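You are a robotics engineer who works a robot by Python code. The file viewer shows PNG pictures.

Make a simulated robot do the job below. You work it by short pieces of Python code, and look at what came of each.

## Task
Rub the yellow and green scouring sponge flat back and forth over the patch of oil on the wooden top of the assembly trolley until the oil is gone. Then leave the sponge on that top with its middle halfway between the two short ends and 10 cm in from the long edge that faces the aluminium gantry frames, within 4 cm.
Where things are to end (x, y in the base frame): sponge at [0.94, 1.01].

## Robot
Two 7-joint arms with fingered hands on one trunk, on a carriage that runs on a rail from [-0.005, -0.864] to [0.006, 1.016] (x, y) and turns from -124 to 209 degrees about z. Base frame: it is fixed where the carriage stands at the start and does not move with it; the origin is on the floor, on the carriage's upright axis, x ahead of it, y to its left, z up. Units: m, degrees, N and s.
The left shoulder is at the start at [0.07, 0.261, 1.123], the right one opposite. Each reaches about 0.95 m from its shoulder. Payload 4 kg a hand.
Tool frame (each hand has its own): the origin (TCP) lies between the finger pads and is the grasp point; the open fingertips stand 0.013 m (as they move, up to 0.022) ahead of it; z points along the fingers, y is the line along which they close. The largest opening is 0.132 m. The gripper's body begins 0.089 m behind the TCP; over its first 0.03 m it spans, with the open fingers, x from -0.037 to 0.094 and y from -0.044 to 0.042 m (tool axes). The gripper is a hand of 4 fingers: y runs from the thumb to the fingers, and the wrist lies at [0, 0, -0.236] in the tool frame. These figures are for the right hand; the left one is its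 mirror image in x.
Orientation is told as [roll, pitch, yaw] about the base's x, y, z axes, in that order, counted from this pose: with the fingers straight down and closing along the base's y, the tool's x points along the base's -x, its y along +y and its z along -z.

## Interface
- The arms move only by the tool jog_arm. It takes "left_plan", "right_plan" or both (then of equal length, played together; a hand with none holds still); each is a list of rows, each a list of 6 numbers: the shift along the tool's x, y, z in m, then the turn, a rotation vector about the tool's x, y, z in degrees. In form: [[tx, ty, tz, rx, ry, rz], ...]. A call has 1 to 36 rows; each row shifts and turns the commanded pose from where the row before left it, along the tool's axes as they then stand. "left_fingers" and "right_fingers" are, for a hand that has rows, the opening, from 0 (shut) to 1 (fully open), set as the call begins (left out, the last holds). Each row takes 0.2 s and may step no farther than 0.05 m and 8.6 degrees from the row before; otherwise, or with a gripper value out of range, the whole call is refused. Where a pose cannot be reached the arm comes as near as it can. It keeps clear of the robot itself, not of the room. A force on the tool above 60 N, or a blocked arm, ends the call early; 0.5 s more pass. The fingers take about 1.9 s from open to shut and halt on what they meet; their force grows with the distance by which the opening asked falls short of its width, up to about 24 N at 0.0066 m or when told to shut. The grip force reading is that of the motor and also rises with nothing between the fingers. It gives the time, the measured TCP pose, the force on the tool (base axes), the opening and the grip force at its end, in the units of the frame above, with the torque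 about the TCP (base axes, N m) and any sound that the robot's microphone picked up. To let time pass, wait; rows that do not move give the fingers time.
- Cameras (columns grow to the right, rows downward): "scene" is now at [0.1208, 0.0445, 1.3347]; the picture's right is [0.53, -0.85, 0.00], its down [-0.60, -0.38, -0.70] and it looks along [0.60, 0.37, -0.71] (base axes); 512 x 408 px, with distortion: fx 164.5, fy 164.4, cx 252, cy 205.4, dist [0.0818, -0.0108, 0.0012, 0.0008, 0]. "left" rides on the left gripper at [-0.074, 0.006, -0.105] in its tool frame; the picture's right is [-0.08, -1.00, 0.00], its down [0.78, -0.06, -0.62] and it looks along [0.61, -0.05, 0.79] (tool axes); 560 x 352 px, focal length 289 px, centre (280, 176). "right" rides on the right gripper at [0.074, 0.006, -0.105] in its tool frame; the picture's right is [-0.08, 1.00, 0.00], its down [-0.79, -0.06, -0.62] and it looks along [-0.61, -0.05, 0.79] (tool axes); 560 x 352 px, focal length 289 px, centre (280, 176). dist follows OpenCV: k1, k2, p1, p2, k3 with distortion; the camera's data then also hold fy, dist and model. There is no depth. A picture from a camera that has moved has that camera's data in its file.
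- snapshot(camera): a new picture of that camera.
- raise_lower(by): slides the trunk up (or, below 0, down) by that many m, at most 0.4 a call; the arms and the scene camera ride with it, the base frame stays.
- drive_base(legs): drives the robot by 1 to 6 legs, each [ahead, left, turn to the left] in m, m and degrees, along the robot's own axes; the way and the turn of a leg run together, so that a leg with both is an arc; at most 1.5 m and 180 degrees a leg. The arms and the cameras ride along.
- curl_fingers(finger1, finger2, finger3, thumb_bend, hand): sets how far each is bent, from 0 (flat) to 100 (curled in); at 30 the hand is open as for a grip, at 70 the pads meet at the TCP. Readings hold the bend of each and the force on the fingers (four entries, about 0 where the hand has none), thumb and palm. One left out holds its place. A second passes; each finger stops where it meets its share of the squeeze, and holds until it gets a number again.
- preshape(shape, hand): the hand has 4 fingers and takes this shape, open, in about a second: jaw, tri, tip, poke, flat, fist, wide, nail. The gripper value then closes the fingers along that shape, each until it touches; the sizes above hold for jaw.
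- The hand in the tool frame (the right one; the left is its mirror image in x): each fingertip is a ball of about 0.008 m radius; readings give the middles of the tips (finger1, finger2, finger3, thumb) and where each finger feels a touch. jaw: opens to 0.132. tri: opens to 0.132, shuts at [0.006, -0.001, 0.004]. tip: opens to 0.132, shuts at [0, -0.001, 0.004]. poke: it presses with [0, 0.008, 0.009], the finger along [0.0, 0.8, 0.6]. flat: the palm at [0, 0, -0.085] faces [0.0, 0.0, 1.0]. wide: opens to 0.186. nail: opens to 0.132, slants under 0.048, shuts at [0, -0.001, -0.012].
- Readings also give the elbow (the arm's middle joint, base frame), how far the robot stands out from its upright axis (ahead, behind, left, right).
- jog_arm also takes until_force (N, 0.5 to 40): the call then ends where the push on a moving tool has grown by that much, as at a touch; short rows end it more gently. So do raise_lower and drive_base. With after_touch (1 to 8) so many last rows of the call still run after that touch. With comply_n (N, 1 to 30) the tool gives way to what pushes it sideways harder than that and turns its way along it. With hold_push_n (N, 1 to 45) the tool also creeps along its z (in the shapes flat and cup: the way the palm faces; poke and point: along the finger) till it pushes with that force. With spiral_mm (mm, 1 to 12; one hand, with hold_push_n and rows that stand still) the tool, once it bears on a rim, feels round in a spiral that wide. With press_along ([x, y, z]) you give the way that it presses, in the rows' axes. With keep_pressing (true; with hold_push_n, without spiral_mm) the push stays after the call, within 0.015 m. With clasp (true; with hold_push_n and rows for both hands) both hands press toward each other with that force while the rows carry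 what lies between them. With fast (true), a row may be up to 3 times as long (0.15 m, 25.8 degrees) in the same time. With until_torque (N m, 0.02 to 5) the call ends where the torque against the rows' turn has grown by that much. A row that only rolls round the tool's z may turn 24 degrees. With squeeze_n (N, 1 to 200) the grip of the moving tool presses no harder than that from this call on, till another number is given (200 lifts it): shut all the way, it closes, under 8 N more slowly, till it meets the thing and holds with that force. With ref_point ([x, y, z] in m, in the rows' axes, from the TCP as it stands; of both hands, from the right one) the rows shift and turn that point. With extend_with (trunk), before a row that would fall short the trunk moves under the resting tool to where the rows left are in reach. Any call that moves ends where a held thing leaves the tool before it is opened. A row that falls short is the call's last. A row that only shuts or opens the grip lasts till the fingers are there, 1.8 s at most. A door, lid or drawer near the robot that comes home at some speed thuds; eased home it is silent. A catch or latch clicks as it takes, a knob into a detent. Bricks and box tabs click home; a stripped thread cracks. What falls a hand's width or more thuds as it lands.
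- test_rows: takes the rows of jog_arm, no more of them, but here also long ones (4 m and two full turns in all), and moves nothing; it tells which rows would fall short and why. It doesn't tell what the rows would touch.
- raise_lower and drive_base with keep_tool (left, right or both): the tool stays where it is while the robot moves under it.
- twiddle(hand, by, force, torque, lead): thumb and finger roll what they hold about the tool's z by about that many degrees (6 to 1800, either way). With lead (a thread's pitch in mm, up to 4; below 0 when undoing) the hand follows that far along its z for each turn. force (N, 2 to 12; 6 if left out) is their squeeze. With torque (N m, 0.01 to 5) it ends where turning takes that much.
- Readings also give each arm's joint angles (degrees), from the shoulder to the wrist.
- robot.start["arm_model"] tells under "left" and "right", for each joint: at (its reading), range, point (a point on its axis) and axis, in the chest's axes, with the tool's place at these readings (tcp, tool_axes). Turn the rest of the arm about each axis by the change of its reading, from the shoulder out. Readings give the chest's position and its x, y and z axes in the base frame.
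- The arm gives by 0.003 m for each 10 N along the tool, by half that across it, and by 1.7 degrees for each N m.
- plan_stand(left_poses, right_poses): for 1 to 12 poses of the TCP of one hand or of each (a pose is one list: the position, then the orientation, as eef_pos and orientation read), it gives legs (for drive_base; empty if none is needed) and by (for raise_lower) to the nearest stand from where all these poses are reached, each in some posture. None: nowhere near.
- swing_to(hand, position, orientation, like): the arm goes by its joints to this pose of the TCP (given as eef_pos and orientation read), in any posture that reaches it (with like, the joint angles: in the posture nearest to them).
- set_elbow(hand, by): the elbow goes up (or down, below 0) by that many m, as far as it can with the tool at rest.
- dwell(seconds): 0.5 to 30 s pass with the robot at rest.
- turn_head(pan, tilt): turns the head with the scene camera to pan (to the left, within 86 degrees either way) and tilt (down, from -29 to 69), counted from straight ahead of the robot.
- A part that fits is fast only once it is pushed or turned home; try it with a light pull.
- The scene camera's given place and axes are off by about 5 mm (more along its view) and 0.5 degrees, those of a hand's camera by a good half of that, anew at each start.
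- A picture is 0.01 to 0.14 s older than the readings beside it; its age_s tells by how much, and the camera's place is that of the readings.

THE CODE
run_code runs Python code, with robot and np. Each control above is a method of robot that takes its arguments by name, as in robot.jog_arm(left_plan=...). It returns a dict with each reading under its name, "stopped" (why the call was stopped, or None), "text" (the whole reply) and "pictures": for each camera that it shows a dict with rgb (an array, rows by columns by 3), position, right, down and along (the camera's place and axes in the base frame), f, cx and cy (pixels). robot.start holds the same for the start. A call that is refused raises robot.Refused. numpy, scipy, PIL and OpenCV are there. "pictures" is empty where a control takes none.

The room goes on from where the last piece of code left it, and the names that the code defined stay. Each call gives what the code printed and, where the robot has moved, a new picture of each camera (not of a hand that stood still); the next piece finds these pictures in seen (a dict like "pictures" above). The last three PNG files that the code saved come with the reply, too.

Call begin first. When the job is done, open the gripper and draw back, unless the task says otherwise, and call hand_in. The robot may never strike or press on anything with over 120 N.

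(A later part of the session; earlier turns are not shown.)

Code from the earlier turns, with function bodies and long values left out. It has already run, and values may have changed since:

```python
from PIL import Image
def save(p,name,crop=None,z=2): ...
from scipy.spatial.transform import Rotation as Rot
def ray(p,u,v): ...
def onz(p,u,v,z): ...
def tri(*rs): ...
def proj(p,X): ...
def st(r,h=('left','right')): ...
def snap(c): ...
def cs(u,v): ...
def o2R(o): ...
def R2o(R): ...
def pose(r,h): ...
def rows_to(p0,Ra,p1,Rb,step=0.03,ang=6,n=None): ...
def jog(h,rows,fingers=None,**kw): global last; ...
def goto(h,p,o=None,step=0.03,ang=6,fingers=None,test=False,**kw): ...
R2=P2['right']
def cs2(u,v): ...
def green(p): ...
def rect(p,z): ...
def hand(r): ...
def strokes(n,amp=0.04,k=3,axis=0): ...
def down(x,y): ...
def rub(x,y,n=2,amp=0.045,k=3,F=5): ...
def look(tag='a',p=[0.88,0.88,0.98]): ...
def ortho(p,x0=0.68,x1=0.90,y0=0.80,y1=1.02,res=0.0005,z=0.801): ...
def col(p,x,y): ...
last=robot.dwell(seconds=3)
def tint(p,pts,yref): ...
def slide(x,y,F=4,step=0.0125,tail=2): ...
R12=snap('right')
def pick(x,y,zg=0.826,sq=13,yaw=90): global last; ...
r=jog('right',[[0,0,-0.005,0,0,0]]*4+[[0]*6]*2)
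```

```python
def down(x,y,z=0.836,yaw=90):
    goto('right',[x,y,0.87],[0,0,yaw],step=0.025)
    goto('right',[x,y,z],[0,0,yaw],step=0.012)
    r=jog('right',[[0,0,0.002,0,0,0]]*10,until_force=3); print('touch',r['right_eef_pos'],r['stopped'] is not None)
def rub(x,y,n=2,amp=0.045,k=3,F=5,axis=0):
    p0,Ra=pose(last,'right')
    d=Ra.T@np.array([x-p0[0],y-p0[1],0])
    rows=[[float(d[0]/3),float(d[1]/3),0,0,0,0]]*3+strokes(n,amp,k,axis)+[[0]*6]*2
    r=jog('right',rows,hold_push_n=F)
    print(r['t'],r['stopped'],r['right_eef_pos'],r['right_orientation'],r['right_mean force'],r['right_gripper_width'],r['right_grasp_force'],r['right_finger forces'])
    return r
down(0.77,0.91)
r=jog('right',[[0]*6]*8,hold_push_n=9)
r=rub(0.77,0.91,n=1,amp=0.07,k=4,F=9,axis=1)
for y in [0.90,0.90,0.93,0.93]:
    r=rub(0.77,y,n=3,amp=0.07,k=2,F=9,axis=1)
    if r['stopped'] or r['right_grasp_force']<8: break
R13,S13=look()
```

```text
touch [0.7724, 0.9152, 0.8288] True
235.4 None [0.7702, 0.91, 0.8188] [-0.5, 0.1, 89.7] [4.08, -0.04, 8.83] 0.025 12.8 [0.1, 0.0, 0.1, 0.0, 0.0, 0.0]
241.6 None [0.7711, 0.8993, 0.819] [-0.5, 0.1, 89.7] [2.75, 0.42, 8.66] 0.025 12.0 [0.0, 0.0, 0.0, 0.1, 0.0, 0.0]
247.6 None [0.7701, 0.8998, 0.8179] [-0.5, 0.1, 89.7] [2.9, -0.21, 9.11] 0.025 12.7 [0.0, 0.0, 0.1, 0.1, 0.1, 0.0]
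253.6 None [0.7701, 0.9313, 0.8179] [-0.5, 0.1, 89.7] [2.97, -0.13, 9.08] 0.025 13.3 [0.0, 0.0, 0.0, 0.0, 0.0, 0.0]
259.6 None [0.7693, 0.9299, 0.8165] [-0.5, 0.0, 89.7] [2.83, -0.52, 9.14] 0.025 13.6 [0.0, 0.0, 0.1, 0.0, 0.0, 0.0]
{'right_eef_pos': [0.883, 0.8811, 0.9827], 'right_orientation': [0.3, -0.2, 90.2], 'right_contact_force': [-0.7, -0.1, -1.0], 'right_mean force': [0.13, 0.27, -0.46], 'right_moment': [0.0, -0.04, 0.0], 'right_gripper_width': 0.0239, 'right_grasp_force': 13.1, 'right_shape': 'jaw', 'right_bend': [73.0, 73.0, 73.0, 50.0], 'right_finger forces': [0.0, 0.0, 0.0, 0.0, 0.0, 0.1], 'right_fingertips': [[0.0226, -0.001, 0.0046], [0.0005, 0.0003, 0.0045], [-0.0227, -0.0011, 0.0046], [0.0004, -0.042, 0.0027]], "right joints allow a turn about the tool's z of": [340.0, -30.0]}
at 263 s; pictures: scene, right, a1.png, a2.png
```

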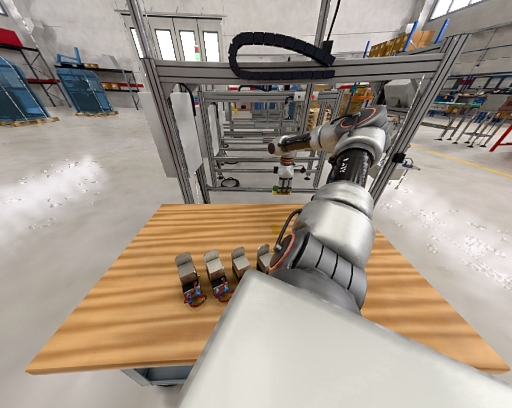

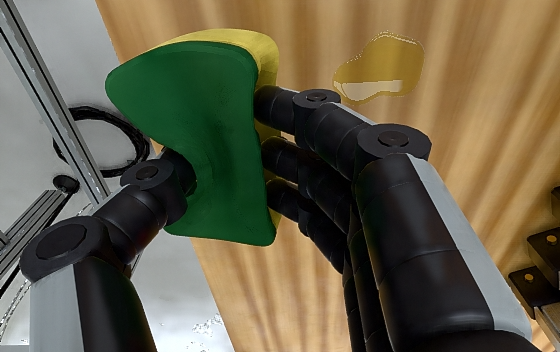

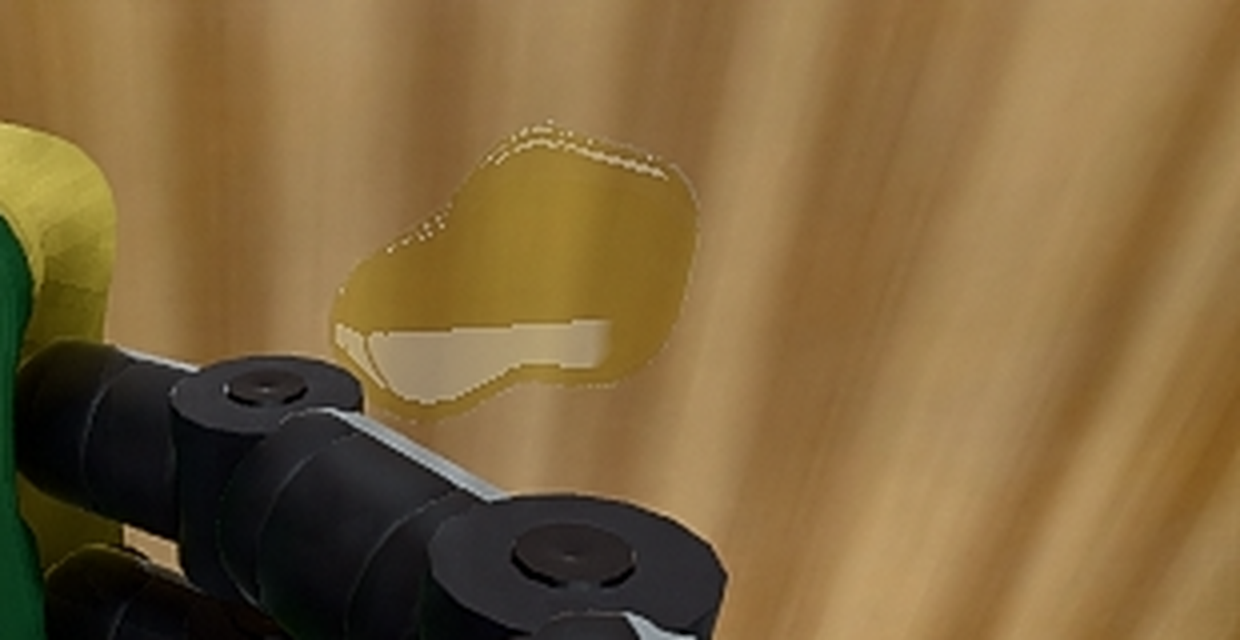

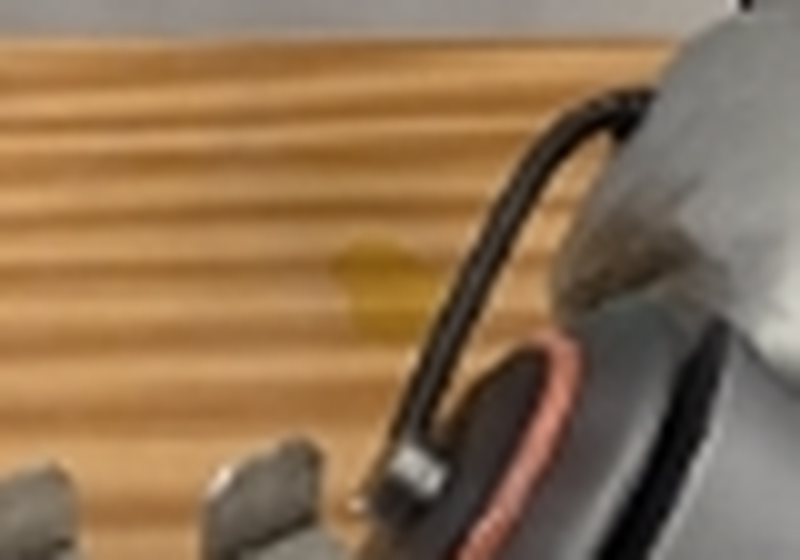

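```python
down(0.785,1.05,z=0.84)
r=jog('right',[[0]*6]*10,fingers=0.85)
r=goto('right',[0.80,1.05,0.89],[0,0,90],step=0.012); r=jog('right',[[0]*6]*2)
Rk=snap('right'); print(rect(Rk,0.834))
last=robot.preshape(shape='tip',hand='right'); hand(last); st(last,['right'])
def Rt(th,yaw=90): return Rot.from_euler('z',yaw-90,degrees=True).as_matrix()@Rot.from_euler('x',th,degrees=True).as_matrix()@o2R([0,0,90])
def testpath(wps):
    p0,Ra=pose(last,'right'); rows=[]
    for p,Rb in wps:
        p=np.array(p,float); rows+=rows_to(p0,Ra,p,Rb,n=2); p0,Ra=p,Rb
    print(robot.test_rows(right_plan=rows)['text'])
testpath([([0.8,1.05,0.88],Rt(40)),([0.8,1.05,0.823],Rt(40)),([0.8,1.05,0.88],Rt(40)),([0.8,1.05,0.88],Rt(-50)),([0.8,1.05,0.823],Rt(-50))])
```

```text
touch [0.7853, 1.048, 0.8288] True
(array([ 801.1, 1045.2]), array([94.9, 64.4]), 89.6)
{'right_eef_pos': [0.7988, 1.049, 0.8909], 'right_orientation': [-0.3, 0.1, 89.8], 'right_contact_force': [-0.2, -0.3, 0.1], 'right_moment': [0.01, -0.01, -0.03], 'right_gripper_width': 0.1318, 'right_grasp_force': 0.2, 'right_shape': 'tip', 'right_bend': [5.0, 30.0, 5.0, 29.0], 'right_finger forces': [0.0, 0.1, 0.0, 0.0, 0.1, 0.0], 'right_fingertips': [[0.023, 0.0987, -0.0092], [-0.0005, 0.0738, 0.0053], [-0.0231, 0.1003, -0.0106], [0.0001, -0.0754, 0.0036]]}
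t 275.1 stopped None base [0.0085, 1.0117, 64.2] chest [0.0063, 1.0137, 1.1904]
right [0.7988, 1.049, 0.8909] [-0.3, 0.1, 89.8] F [-0.2, -0.3, 0.1] M [0.01, -0.01, -0.03] w 0.1318 g 0.2 q [17.3, 103.9, -41.2, 104.1, 97.8, -64.5, -110.3] elb [0.6031, 0.8048, 1.2649]
every row is in reach
right fingertips at the last pose, as now bent (base frame): [[0.703, 1.043, 0.846], [0.728, 1.047, 0.819], [0.702, 1.074, 0.811], [0.877, 1.048, 0.819]]
at 275 s; pictures: scene, right
```

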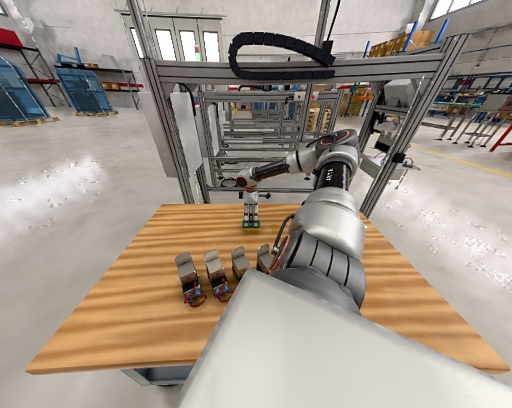

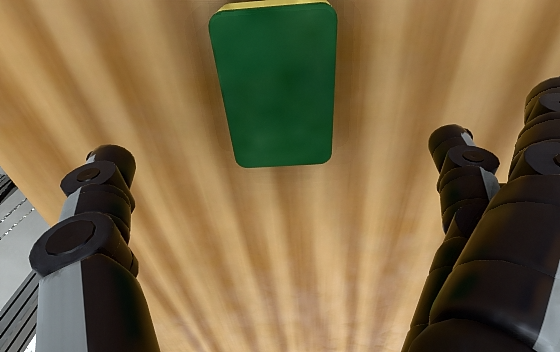

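```python
def gp(P,th,yaw=90,step=0.012,ang=5,settle=2,**kw):
    Rb=Rt(th,yaw); r=goto('right',np.array(P)-Rb@np.array([0,0,0.004]),Rb,step=step,ang=ang,**kw)
    if settle and not r['stopped']: r=jog('right',[[0]*6]*settle)
    if r['stopped']: print('STOP',r['stopped'])
    return r
def tips(r):
    p,Ra=pose(r,'right'); return np.array([p+Ra@np.array(t) for t in r['right_fingertips']])
r=gp([0.801,1.045,0.88],43,fingers=0.68); st(r,['right'])
Rk=snap('right'); print(rect(Rk,0.834))
r=gp([0.801,1.045,0.835],43); print(tips(r))
r=gp([0.801,1.045,0.819],43,step=0.003,until_force=4); st(r,['right']); print(tips(r))
Sk=snap('scene'); c=proj(Sk,[0.8,1.0,0.85])[0]
save(Sk,'a.png',(int(c[0]-50),int(c[1]-40),int(c[0]+50),int(c[1]+30)),9)
```

```text
t 278.0 stopped None base [0.0085, 1.0117, 64.2] chest [0.0073, 1.0122, 1.1937]
right [0.8028, 1.0432, 0.8821] [0.1, -43.0, 89.8] F [0.3, -0.5, -0.4] M [0.03, -0.02, 0.03] w 0.0911 g 0.1 q [59.7, 109.6, -87.7, 94.7, 145.9, -38.9, -164.0] elb [0.5573, 0.7291, 1.2408]
(array([ 801. , 1042.9]), array([82.7, 61.5]), 89.4)
[[0.6986 1.0175 0.8317]
 [0.7473 1.0452 0.8357]
 [0.7004 1.0514 0.863 ]
 [0.8548 1.0433 0.837 ]]
t 282.4 stopped None base [0.0085, 1.0117, 64.2] chest [0.005, 1.0133, 1.1842]
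right [0.8006, 1.0451, 0.8197] [0.1, -43.0, 90.4] F [-0.2, 0.1, -0.4] M [0.0, 0.02, 0.0] w 0.0911 g 0.0 q [81.7, 107.0, -109.3, 92.0, 139.4, -38.3, -164.2] elb [0.5674, 0.7279, 1.1827]
[[0.6988 1.02   0.8121]
 [0.7473 1.0482 0.8161]
 [0.7003 1.0539 0.8433]
 [0.8548 1.0473 0.8176]]
at 282 s; pictures: scene, right, a.png
```

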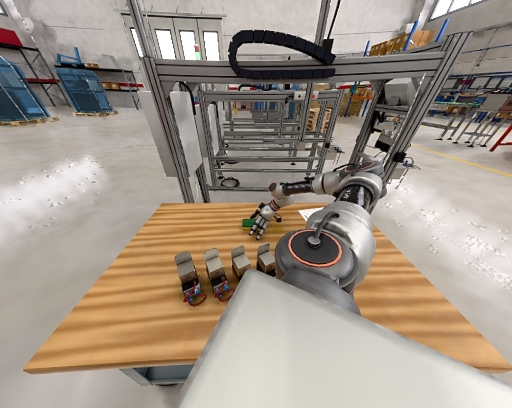

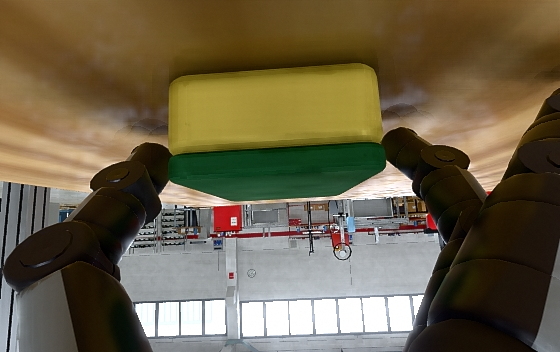

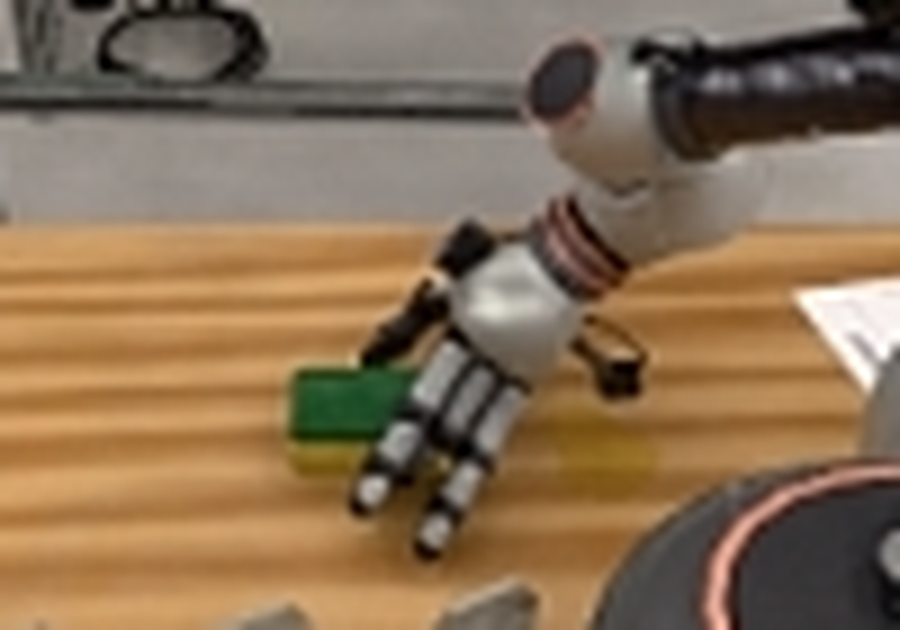

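```python
r=jog('right',[[0]*6]*10,fingers=0.0,squeeze_n=5)
last=robot.dwell(seconds=3); hand(last); print(tips(last))
save(snap('right'),'a.png',None,1.5)
r=gp([0.801,1.045,0.875],43,step=0.007); hand(r)
save(snap('right'),'b.png',None,1.5)
```

```text
{'right_eef_pos': [0.8002, 1.0433, 0.8197], 'right_orientation': [0.4, -43.0, 90.0], 'right_contact_force': [0.6, -0.6, 2.0], 'right_mean force': [-0.04, -0.11, 0.36], 'right_moment': [-0.06, 0.19, 0.0], 'right_gripper_width': 0.0442, 'right_grasp_force': 5.4, 'right_shape': 'tip', 'right_bend': [13.0, 43.0, 12.0, 70.0], 'right_finger forces': [2.2, 0.0, 0.0, 0.1, 0.0, 0.0], 'right_fingertips': [[0.0229, 0.0893, -0.0023], [0.0001, 0.0523, 0.0047], [-0.023, 0.0909, -0.0033], [0.0002, -0.0079, 0.0033]], 'right_touch': [[0.0276, 0.0892, 0.0031], None, None, None]}
[[0.7109 1.0246 0.8062]
 [0.7479 1.0462 0.8165]
 [0.7093 1.0574 0.8383]
 [0.8081 1.0454 0.8171]]
{'right_eef_pos': [0.8027, 1.0429, 0.8779], 'right_orientation': [-0.3, -43.0, 90.4], 'right_contact_force': [0.1, 0.1, 0.1], 'right_mean force': [-0.1, -0.03, -0.24], 'right_moment': [-0.01, -0.01, -0.01], 'right_gripper_width': 0.0449, 'right_grasp_force': 4.8, 'right_shape': 'tip', 'right_bend': [16.0, 44.0, 13.0, 70.0], 'right_finger forces': [0.1, 0.0, 0.1, 0.1, 0.0, 0.1], 'right_fingertips': [[0.0227, 0.0871, 0.0], [-0.0002, 0.0517, 0.006], [-0.023, 0.091, -0.0018], [0.0007, -0.0095, 0.0026]], "right joints allow a turn about the tool's z of": [350.0, -20.0]}
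at 292 s; pictures: scene, right, a.png, b.png
```

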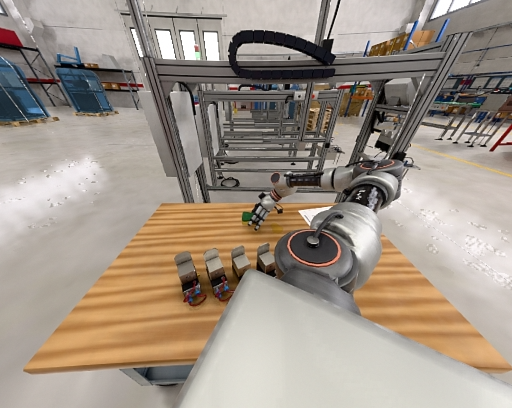

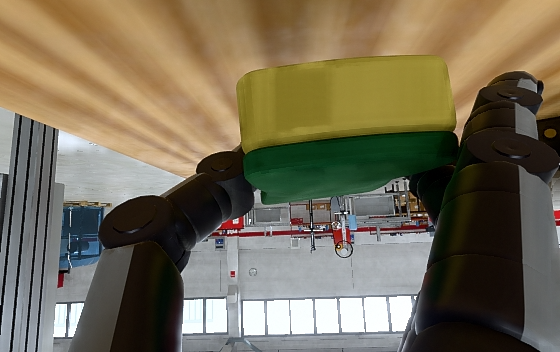

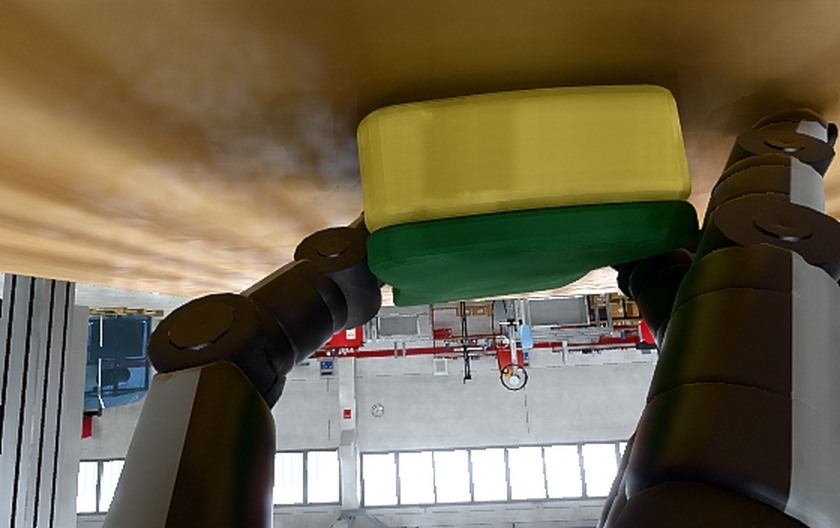

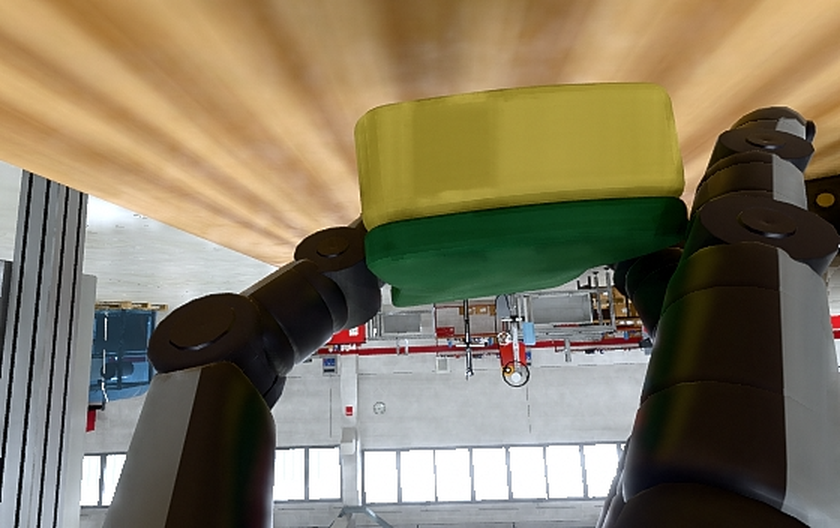

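```python
r=gp([0.82,1.045,0.875],-47,ang=4.5); st(r,['right']); hand(r)
r=gp([0.82,1.045,0.858],-47,step=0.006)
r=gp([0.82,1.045,0.843],-47,step=0.0015,until_force=1.8); st(r,['right']); print(tips(r))
last=robot.dwell(seconds=1); print(last['right_mean force'])
Sk=snap('scene'); c=proj(Sk,[0.8,1.07,0.85])[0]
save(Sk,'a.png',(int(c[0]-40),int(c[1]-35),int(c[0]+40),int(c[1]+25)),11)
```

```text
t 297.1 stopped None base [0.0085, 1.0117, 64.2] chest [0.0067, 1.0136, 1.1845]
right [0.8197, 1.0466, 0.8779] [-0.3, 47.0, 89.5] F [0.1, 0.0, 0.0] M [0.02, -0.02, -0.04] w 0.0449 g 5.5 q [73.9, 71.1, -94.2, 80.7, 75.1, -115.4, -106.1] elb [0.6438, 0.9406, 1.1415]
{'right_eef_pos': [0.8197, 1.0466, 0.8779], 'right_orientation': [-0.3, 47.0, 89.5], 'right_contact_force': [0.1, 0.0, 0.0], 'right_mean force': [-0.18, -0.1, -0.56], 'right_moment': [0.02, -0.02, -0.04], 'right_gripper_width': 0.0449, 'right_grasp_force': 5.5, 'right_shape': 'tip', 'right_bend': [16.0, 44.0, 13.0, 70.0], 'right_finger forces': [0.0, 0.0, 0.0, 0.1, 0.0, 0.0], 'right_fingertips': [[0.0227, 0.0871, 0.0], [-0.0002, 0.0517, 0.006], [-0.023, 0.091, -0.0018], [0.0007, -0.0095, 0.0026]], "right joints allow a turn about the tool's z of": [270.0, -60.0]}
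STOP stopped in row 10 (right hand): the force on the tool changed by as much as was asked; the commanded pose now lies on the row's line, as far along as the tool got
t 301.3 stopped stopped in row 10 (right hand): the force on the tool changed by as much as was asked; the commanded pose now lies on the row's line, as far along as the tool got base [0.0085, 1.0117, 64.2] chest [0.0065, 1.0136, 1.1844]
right [0.8201, 1.0494, 0.8506] [0.2, 47.1, 90.4] F [0.4, 0.1, 0.8] M [-0.03, 0.03, 0.02] w 0.0449 g 4.7 q [70.9, 69.0, -94.6, 77.8, 75.0, -112.0, -106.5] elb [0.6396, 0.9515, 1.1296]
[[0.7331 1.0336 0.8674]
 [0.7681 1.0463 0.8471]
 [0.729  1.066  0.8352]
 [0.8296 1.0471 0.8493]]
[-0.13, 0.08, 1.43]
at 302 s; pictures: scene, right, a.png
```

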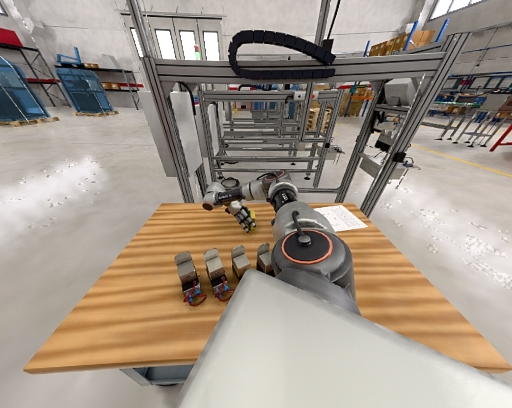

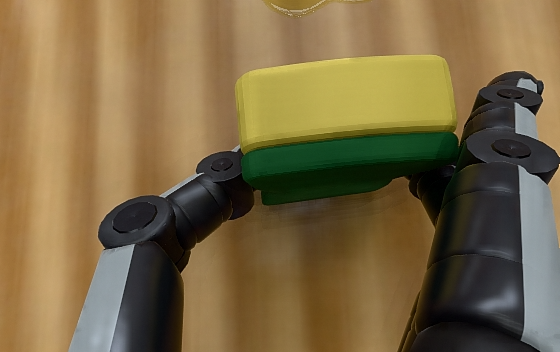

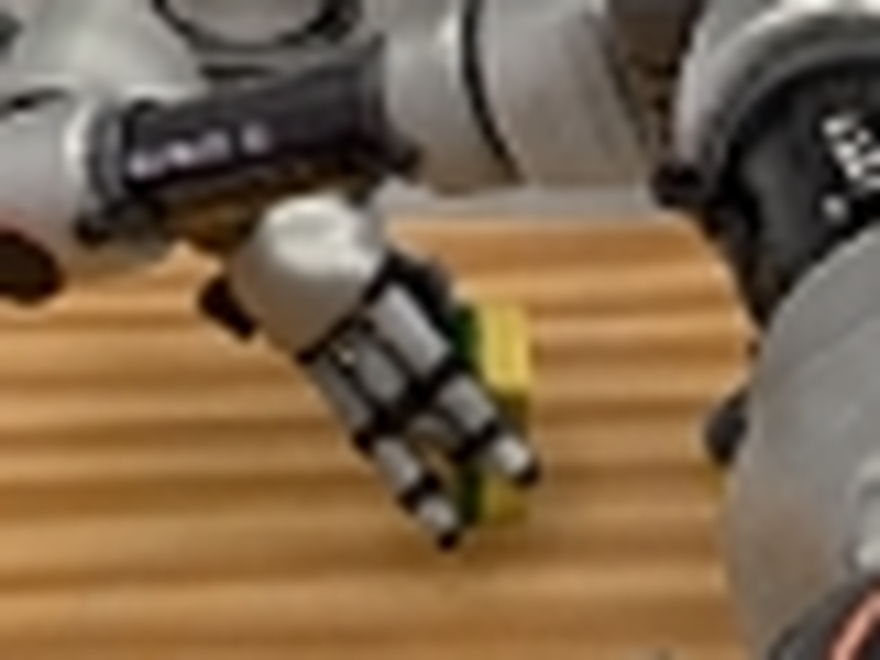

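```python
r=jog('right',[[0]*6]*9,fingers=1.0); hand(r)
save(snap('right'),'a.png',None,1.5)
r=jog('right',[[0,0.006,0,0,0,0]]*3+[[0,0,-0.012,0,0,0]]*6+[[0]*6]*2); st(r,['right'])
save(snap('right'),'b.png',None,1.5)
testpath([([0.8,1.05,0.95],Rt(0)),([0.8,1.0,0.90],Rt(55)),([0.8,1.045,0.85],Rt(55)),([0.8,1.05,0.88],Rt(55)),([0.8,1.05,0.88],Rt(-35)),([0.8,1.05,0.823],Rt(-35))])
```

```text
{'right_eef_pos': [0.8202, 1.0493, 0.8502], 'right_orientation': [0.3, 47.2, 90.3], 'right_contact_force': [-0.3, 0.4, -0.1], 'right_mean force': [0.02, 0.11, 0.34], 'right_moment': [-0.01, 0.01, 0.0], 'right_gripper_width': 0.132, 'right_grasp_force': 0.1, 'right_shape': 'tip', 'right_bend': [1.0, 30.0, 1.0, 30.0], 'right_finger forces': [0.0, 0.0, 0.0, 0.0, 0.0, 0.0], 'right_fingertips': [[0.0232, 0.1014, -0.0123], [-0.0007, 0.0746, 0.0047], [-0.0226, 0.1027, -0.0122], [-0.0001, -0.0746, 0.0043]], "right joints allow a turn about the tool's z of": [280.0, -60.0]}
t 307.2 stopped None base [0.0085, 1.0117, 64.2] chest [0.0074, 1.0126, 1.1862]
right [0.8018, 1.0997, 0.8999] [0.3, 47.2, 90.3] F [1.0, 0.1, 0.3] M [-0.01, 0.01, 0.02] w 0.132 g 0.0 q [86.2, 65.1, -107.0, 79.5, 82.7, -115.7, -102.3] elb [0.6464, 0.9849, 1.1627]
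every row is in reach
right fingertips at the last pose, as now bent (base frame): [[0.697, 1.039, 0.844], [0.725, 1.048, 0.817], [0.697, 1.077, 0.818], [0.874, 1.049, 0.818]]
at 307 s; pictures: scene, right, a.png, b.png
```

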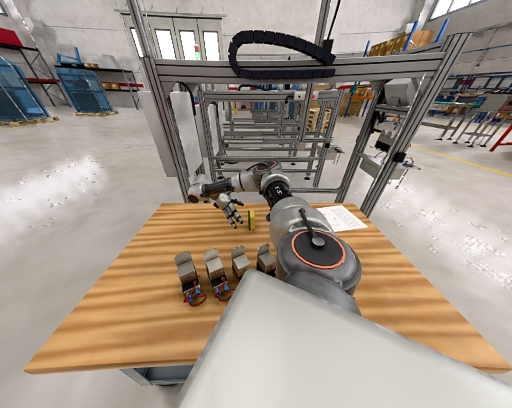

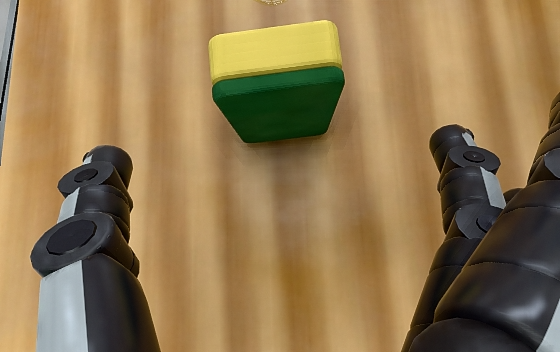

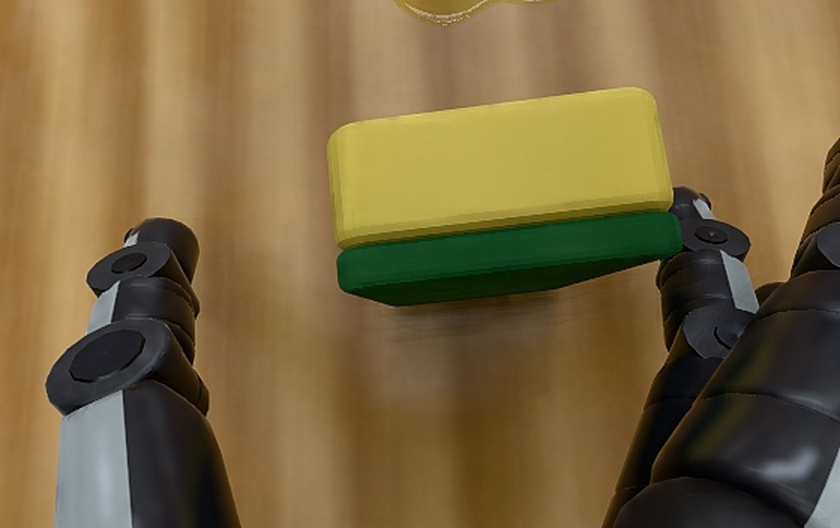

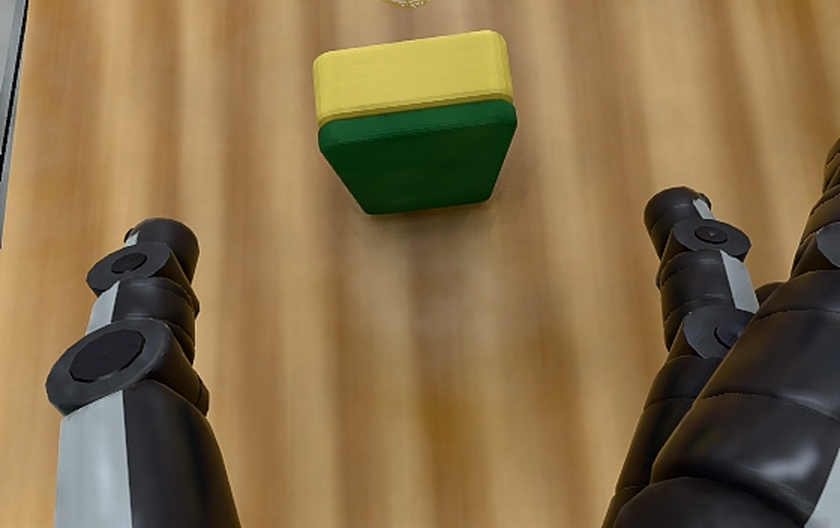

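```python
Rk=snap('right')
T=np.array([onz(Rk,u/1.5,v/1.5,0.896) for u,v in [(313,56),(502,29),(518,116),(319,144)]]); print(T,T.mean(0))
print([onz(Rk,u/1.5,v/1.5,0.801) for u,v in [(366,215),(492,201)]])
cx_,cy_=T.mean(0)[:2]
r=gp([cx_,cy_+0.03,0.945],-35,step=0.02)
r=gp([cx_,cy_-0.02,0.945],25,step=0.02)
r=gp([cx_,cy_-0.06,0.90],55,step=0.015); st(r,['right'])
```

```text
[[0.8334 1.0346 0.896 ]
 [0.7711 1.0304 0.896 ]
 [0.7685 1.0609 0.896 ]
 [0.8319 1.0655 0.896 ]] [0.8012 1.0478 0.896 ]
[array([0.8336, 1.0627, 0.801 ]), array([0.7662, 1.0594, 0.801 ])]
t 314.4 stopped None base [0.0085, 1.0117, 64.2] chest [0.0073, 1.0125, 1.185]
right [0.7991, 0.9855, 0.904] [0.0, -55.4, 90.1] F [-0.5, -0.4, -0.9] M [-0.03, 0.01, -0.01] w 0.132 g 0.0 q [124.7, 128.9, -111.9, 93.8, 117.8, -69.1, -154.5] elb [0.4765, 0.6764, 1.0544]
at 314 s; pictures: scene, right
```

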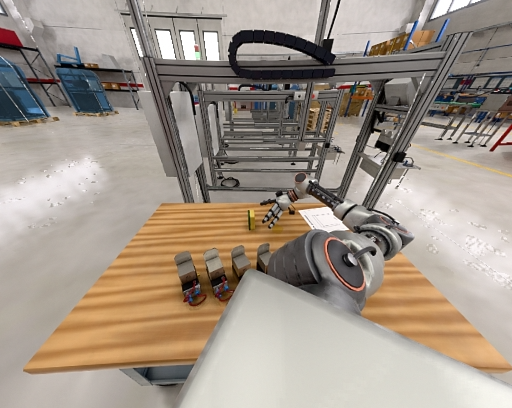

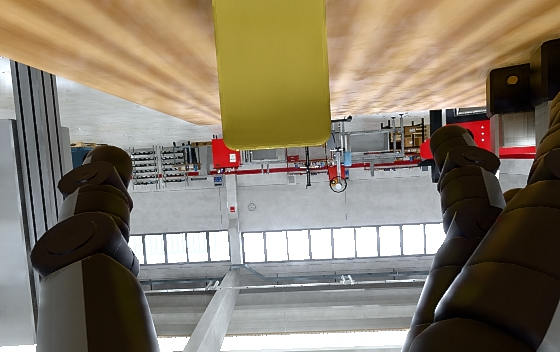

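```python
last=robot.set_elbow(hand='right',by=0.08); st(last,['right'])
r=gp([cx_,cy_-0.035,0.872],53,yaw=93,step=0.012); st(r,['right'])
r=gp([cx_,cy_-0.003,0.850],53,yaw=93,step=0.006,fingers=0.75); 
r=gp([cx_,cy_-0.003,0.850],53,yaw=93,step=0.006,fingers=0.66,settle=3); st(r,['right']); print(tips(r))
```

```text
t 315.5 stopped None base [0.0085, 1.0117, 64.2] chest [0.0067, 1.0135, 1.1872]
right [0.7991, 0.9857, 0.904] [0.0, -55.4, 90.1] F [0.5, 1.5, -0.4] M [-0.02, 0.0, 0.0] w 0.132 g 0.1 q [106.6, 123.2, -110.0, 91.6, 133.2, -58.7, -163.7] elb [0.4874, 0.6662, 1.1251]
t 317.2 stopped None base [0.0085, 1.0117, 64.2] chest [0.0068, 1.0131, 1.1842]
right [0.8011, 1.01, 0.8729] [0.3, -52.9, 92.5] F [-0.3, -0.1, -0.1] M [0.02, 0.02, -0.01] w 0.132 g 0.0 q [110.8, 119.6, -115.9, 90.0, 130.4, -58.1, -163.6] elb [0.5098, 0.6866, 1.1165]
t 321.1 stopped None base [0.0085, 1.0117, 64.2] chest [0.0067, 1.013, 1.1842]
right [0.8005, 1.0424, 0.8519] [0.3, -52.9, 92.8] F [-0.7, -0.3, 0.3] M [-0.03, 0.04, -0.02] w 0.088 g 0.0 q [113.4, 116.3, -122.2, 89.7, 131.2, -53.4, -164.2] elb [0.5291, 0.7027, 1.1093]
[[0.7003 1.0139 0.8414]
 [0.7478 1.0442 0.8488]
 [0.698  1.0408 0.8779]
 [0.8546 1.0491 0.8492]]
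at 321 s; pictures: scene, right
```

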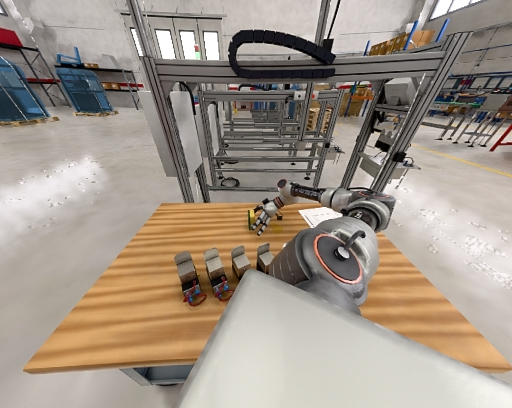

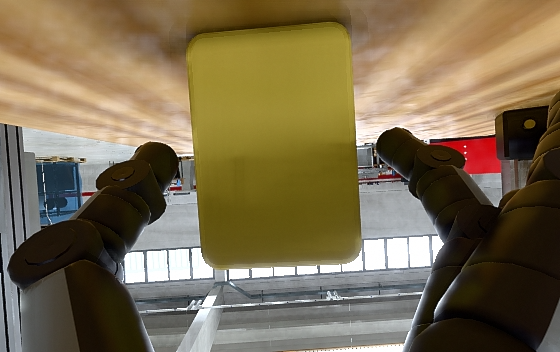

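```python
r=jog('right',[[0]*6]*6,fingers=0.40,squeeze_n=200); hand(r)
last=robot.dwell(seconds=1); hand(last)
save(snap('right'),'a.png',None,1.5)
```

```text
{'right_eef_pos': [0.8006, 1.0424, 0.8519], 'right_orientation': [0.3, -52.9, 92.8], 'right_contact_force': [-0.4, -0.2, 0.4], 'right_mean force': [0.01, 0.1, 0.04], 'right_moment': [0.0, 0.02, -0.02], 'right_gripper_width': 0.0358, 'right_grasp_force': 1.7, 'right_shape': 'tip', 'right_bend': [18.0, 59.0, 18.0, 58.0], 'right_finger forces': [0.0, 0.0, 0.0, 0.1, 0.0, 0.0], 'right_fingertips': [[0.0237, 0.0863, -0.0002], [-0.0004, 0.0257, 0.006], [-0.0232, 0.0858, -0.0004], [0.0005, -0.0293, 0.0044]], "right joints allow a turn about the tool's z of": [350.0, -10.0]}
{'right_eef_pos': [0.8005, 1.0423, 0.8519], 'right_orientation': [0.3, -52.9, 92.8], 'right_contact_force': [0.0, -0.3, 0.2], 'right_mean force': [0.11, -0.05, 0.15], 'right_moment': [0.03, -0.01, 0.0], 'right_gripper_width': 0.039, 'right_grasp_force': 0.5, 'right_shape': 'tip', 'right_bend': [3.0, 57.0, 3.0, 57.0], 'right_finger forces': [0.0, 0.0, 0.0, 0.1, 0.0, 0.0], 'right_fingertips': [[0.0242, 0.1004, -0.0099], [0.0, 0.029, 0.0059], [-0.0233, 0.101, -0.0098], [-0.0002, -0.0318, 0.0038]]}
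at 324 s; pictures: scene, right, a.png
```

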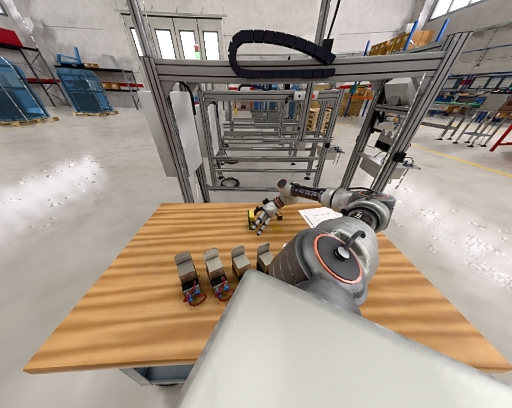

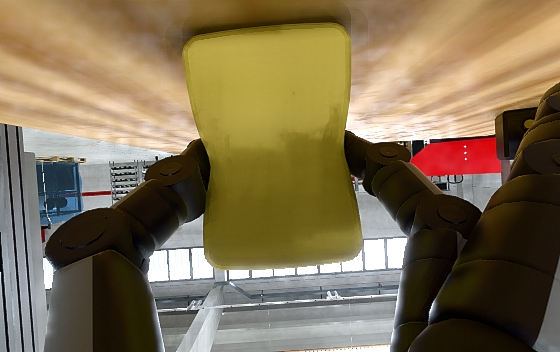

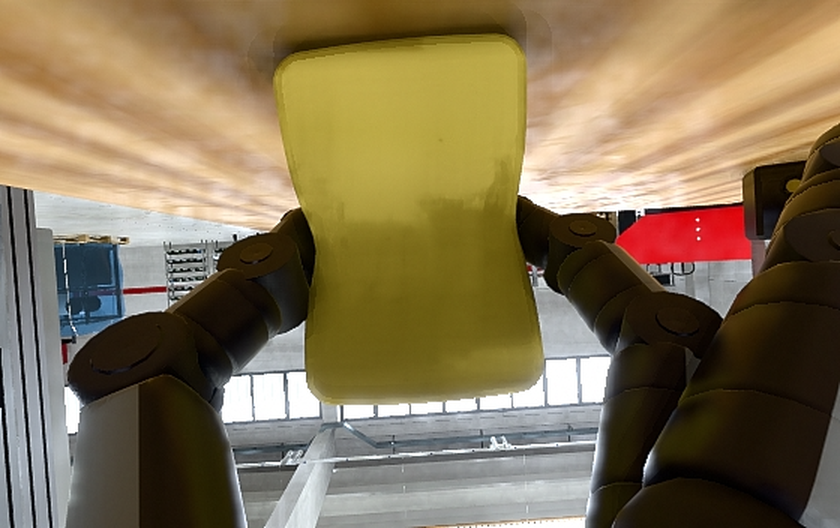

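```python
r=gp([cx_,cy_-0.003,0.875],53,yaw=93,step=0.005); hand(r)
save(snap('right'),'a.png',None,1.2)
```

```text
{'right_eef_pos': [0.8034, 1.0415, 0.878], 'right_orientation': [0.4, -53.3, 92.8], 'right_contact_force': [-0.3, -0.7, 0.4], 'right_mean force': [-0.03, -0.06, -0.09], 'right_moment': [0.02, -0.03, 0.01], 'right_gripper_width': 0.0389, 'right_grasp_force': 0.3, 'right_shape': 'tip', 'right_bend': [2.0, 57.0, 2.0, 57.0], 'right_finger forces': [0.0, 0.1, 0.0, 0.0, 0.1, 0.0], 'right_fingertips': [[0.0237, 0.1003, -0.0106], [0.0, 0.0294, 0.0071], [-0.0234, 0.1009, -0.011], [-0.0002, -0.0318, 0.0038]], "right joints allow a turn about the tool's z of": [350.0, -20.0]}
at 327 s; pictures: scene, right, a.png
```

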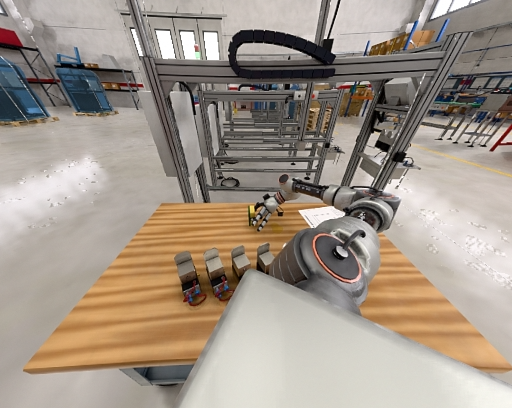

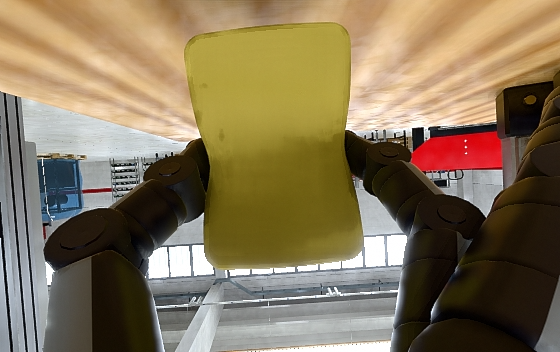

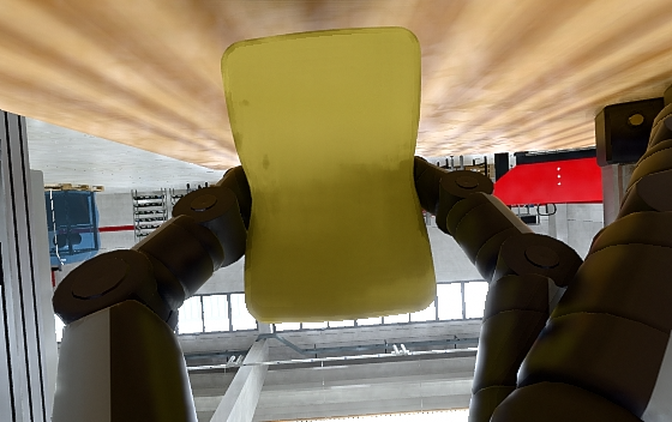

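```python
r=gp([0.80,1.045,0.875],-37,yaw=90,ang=4); st(r,['right'])
r=gp([0.80,1.045,0.83],-37,step=0.008)
r=gp([0.80,1.045,0.813],-37,step=0.0015,until_force=1.8); st(r,['right']); print(tips(r), r['right_finger forces'])
save(snap('right'),'a.png',None,1.2)
r=jog('right',[[0]*6]*9,fingers=1.0)
r=jog('right',[[0,0,-0.012,0,0,0]]*5)
r=goto('right',[0.80,1.04,0.89],[0,0,90],step=0.012,ang=5)
last=robot.preshape(shape='jaw',hand='right'); st(last,['right'])
save(snap('right'),'b.png',None,1.5)
```

```text
t 332.0 stopped None base [0.0085, 1.0117, 64.2] chest [0.007, 1.0138, 1.189]
right [0.8002, 1.0497, 0.8781] [-0.2, 37.2, 89.8] F [-0.3, 1.0, -0.3] M [-0.01, 0.03, 0.0] w 0.0389 g 0.4 q [80.3, 77.6, -99.1, 90.8, 79.8, -107.9, -101.9] elb [0.635, 0.9011, 1.1634]
STOP stopped in row 11 (right hand): the force on the tool changed by as much as was asked; the commanded pose now lies on the row's line, as far along as the tool got
t 336.8 stopped stopped in row 11 (right hand): the force on the tool changed by as much as was asked; the commanded pose now lies on the row's line, as far along as the tool got base [0.0085, 1.0117, 64.2] chest [0.0068, 1.0137, 1.189]
right [0.8013, 1.0489, 0.8198] [0.3, 37.0, 90.2] F [-0.5, -1.4, 0.6] M [0.02, -0.02, 0.01] w 0.0388 g 1.0 q [74.1, 74.5, -100.5, 86.4, 79.3, -100.2, -101.9] elb [0.645, 0.9196, 1.1481]
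[[0.7011 1.0363 0.8429]
 [0.7719 1.0446 0.8143]
 [0.7004 1.0742 0.8149]
 [0.8331 1.0468 0.8165]] [0.0, 0.0, 0.0, 0.1, 0.0, 0.1]
t 343.8 stopped None base [0.0085, 1.0117, 64.2] chest [0.0069, 1.0137, 1.1891]
right [0.8008, 1.0387, 0.8873] [-0.2, 0.3, 89.9] F [-0.1, 0.1, -0.6] M [0.0, 0.05, -0.02] w 0.132 g 0.0 q [79.4, 99.3, -91.4, 104.3, 88.5, -78.4, -110.7] elb [0.5957, 0.7721, 1.1926]
at 344 s; pictures: scene, right, a.png, b.png
```

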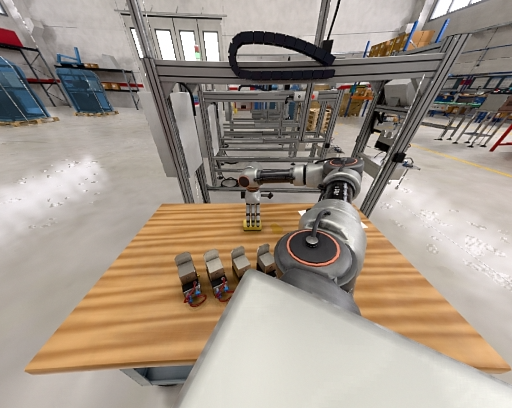

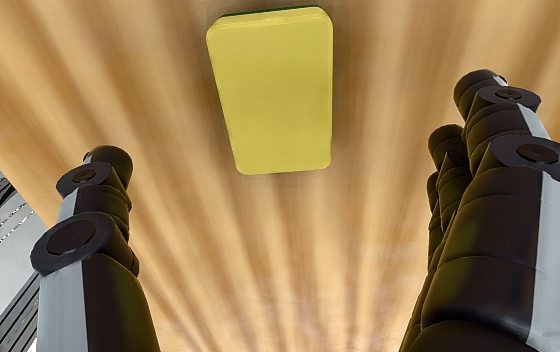

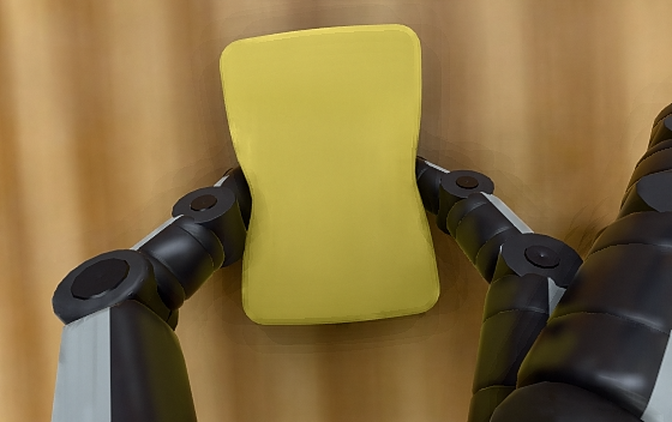

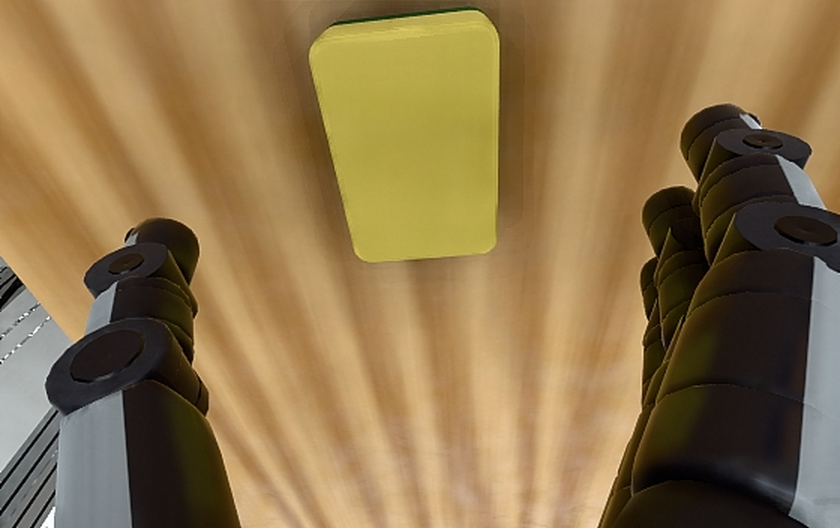

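```python
Rk=snap('right')
T=np.array([onz(Rk,u/1.5,v/1.5,0.833) for u,v in [(306,43),(500,26),(497,253),(357,265)]]); print(T,T.mean(0))
cx_,cy_=T.mean(0)[:2]
def grip(x,y,ang=90,zg=0.828,sq=13):
    global last
    r=goto('right',[x,y,0.85],[0,0,ang],step=0.01,fingers=0.68,squeeze_n=200); r=jog('right',[[0]*6]*2)
    r=goto('right',[x,y,zg],[0,0,ang],step=0.007); r=jog('right',[[0]*6]*3)
    r=goto('right',[x,y,zg],[0,0,ang],step=0.007); r=jog('right',[[0]*6]*2)
    r=jog('right',[[0]*6]*6,fingers=0.36); last=robot.dwell(seconds=0.8); hand(last)
    r=jog('right',[[0]*6]*8,fingers=0.0,squeeze_n=sq)
    last=robot.dwell(seconds=2); hand(last)
grip(cx_,cy_,90.5)
r=jog('right',[[0,0,-0.005,0,0,0]]*4+[[0]*6]*2); hand(r)
```

```text
[[0.8346 0.9938 0.833 ]
 [0.7695 0.9938 0.833 ]
 [0.7677 1.0872 0.833 ]
 [0.8333 1.0893 0.833 ]] [0.8013 1.041  0.833 ]
{'right_eef_pos': [0.8032, 1.0408, 0.8294], 'right_orientation': [0.0, 0.1, 90.9], 'right_contact_force': [-0.9, -0.2, 1.1], 'right_mean force': [-0.55, 0.13, 1.6], 'right_moment': [-0.01, 0.0, 0.0], 'right_gripper_width': 0.0413, 'right_grasp_force': 0.8, 'right_shape': 'jaw', 'right_bend': [59.0, 59.0, 59.0, 55.0], 'right_finger forces': [0.0, 0.0, 0.0, 0.0, 0.0, 0.1], 'right_fingertips': [[0.0233, 0.0266, 0.0058], [-0.0001, 0.0249, 0.0061], [-0.0223, 0.0257, 0.0049], [-0.0002, -0.0368, 0.0041]]}
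{'right_eef_pos': [0.8032, 1.0408, 0.8296], 'right_orientation': [0.0, 0.1, 90.9], 'right_contact_force': [-0.2, 0.7, 1.7], 'right_mean force': [-0.13, -0.03, 2.31], 'right_moment': [0.01, -0.04, 0.01], 'right_gripper_width': 0.0306, 'right_grasp_force': 13.2, 'right_shape': 'jaw', 'right_bend': [63.0, 63.0, 64.0, 60.0], 'right_finger forces': [0.0, 0.1, 0.0, 0.1, 0.0, 0.0], 'right_fingertips': [[0.0224, 0.019, 0.0047], [-0.0007, 0.0195, 0.0045], [-0.0226, 0.0183, 0.0046], [-0.0004, -0.0249, 0.0023]]}
{'right_eef_pos': [0.8025, 1.0399, 0.8487], 'right_orientation': [0.1, 0.1, 90.9], 'right_contact_force': [0.2, 0.3, -0.6], 'right_mean force': [-0.14, -0.31, -0.26], 'right_moment': [-0.01, 0.0, -0.03], 'right_gripper_width': 0.0301, 'right_grasp_force': 13.1, 'right_shape': 'jaw', 'right_bend': [64.0, 64.0, 64.0, 60.0], 'right_finger forces': [0.1, 0.0, 0.1, 0.0, 0.1, 0.1], 'right_fingertips': [[0.0224, 0.019, 0.0047], [-0.0001, 0.0189, 0.0053], [-0.023, 0.0186, 0.0041], [-0.0004, -0.0249, 0.0023]], "right joints allow a turn about the tool's z of": [280.0, -60.0]}
at 357 s; pictures: scene, right
```

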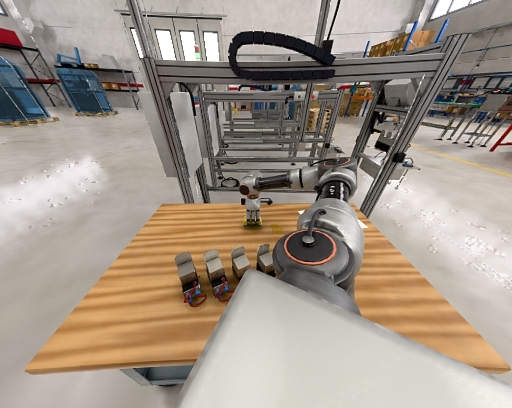

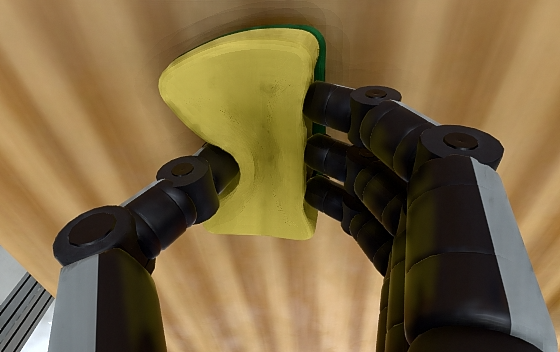

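```python
down(0.80,0.91,z=0.842)
r=jog('right',[[0]*6]*8,hold_push_n=10)
for x in [0.80,0.80,0.765,0.765]:
    r=rub(x,0.91,n=2,amp=0.05,F=10)
    if r['stopped'] or r['right_grasp_force']<8: break
R14,S14=look(p=[0.90,0.88,0.98])
```

```text
touch [0.8028, 0.9111, 0.831] True
370.1 None [0.8001, 0.9143, 0.8195] [-0.4, -0.1, 90.0] [0.15, 3.59, 9.08] 0.0281 12.6 [0.0, 0.0, 0.1, 0.0, 0.0, 0.0]
376.2 None [0.7999, 0.9097, 0.8181] [-0.4, -0.2, 89.9] [0.33, 4.11, 10.21] 0.0281 12.9 [0.1, 0.0, 0.0, 0.1, 0.0, 0.0]
382.5 None [0.7653, 0.9093, 0.8183] [-0.5, -0.3, 89.9] [0.33, 4.14, 9.71] 0.0279 13.6 [0.1, 0.0, 0.0, 0.1, 0.0, 0.1]
388.6 None [0.765, 0.9103, 0.8173] [-0.4, -0.2, 89.9] [0.15, 4.1, 9.72] 0.0279 13.0 [0.0, 0.0, 0.0, 0.0, 0.0, 0.0]
{'right_eef_pos': [0.8989, 0.8839, 0.9783], 'right_orientation': [0.1, 0.3, 90.2], 'right_contact_force': [-0.4, 0.6, 0.0], 'right_mean force': [-0.19, -0.08, -0.03], 'right_moment': [-0.03, 0.04, -0.02], 'right_gripper_width': 0.0266, 'right_grasp_force': 13.0, 'right_shape': 'jaw', 'right_bend': [65.0, 64.0, 65.0, 60.0], 'right_finger forces': [0.0, 0.1, 0.0, 0.0, 0.0, 0.1], 'right_fingertips': [[0.0229, 0.0165, 0.0049], [0.0007, 0.0171, 0.0053], [-0.0231, 0.0166, 0.0047], [-0.0005, -0.0254, 0.0032]], "right joints allow a turn about the tool's z of": [310.0, -30.0]}
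at 392 s; pictures: scene, right, a1.png, a2.png
```

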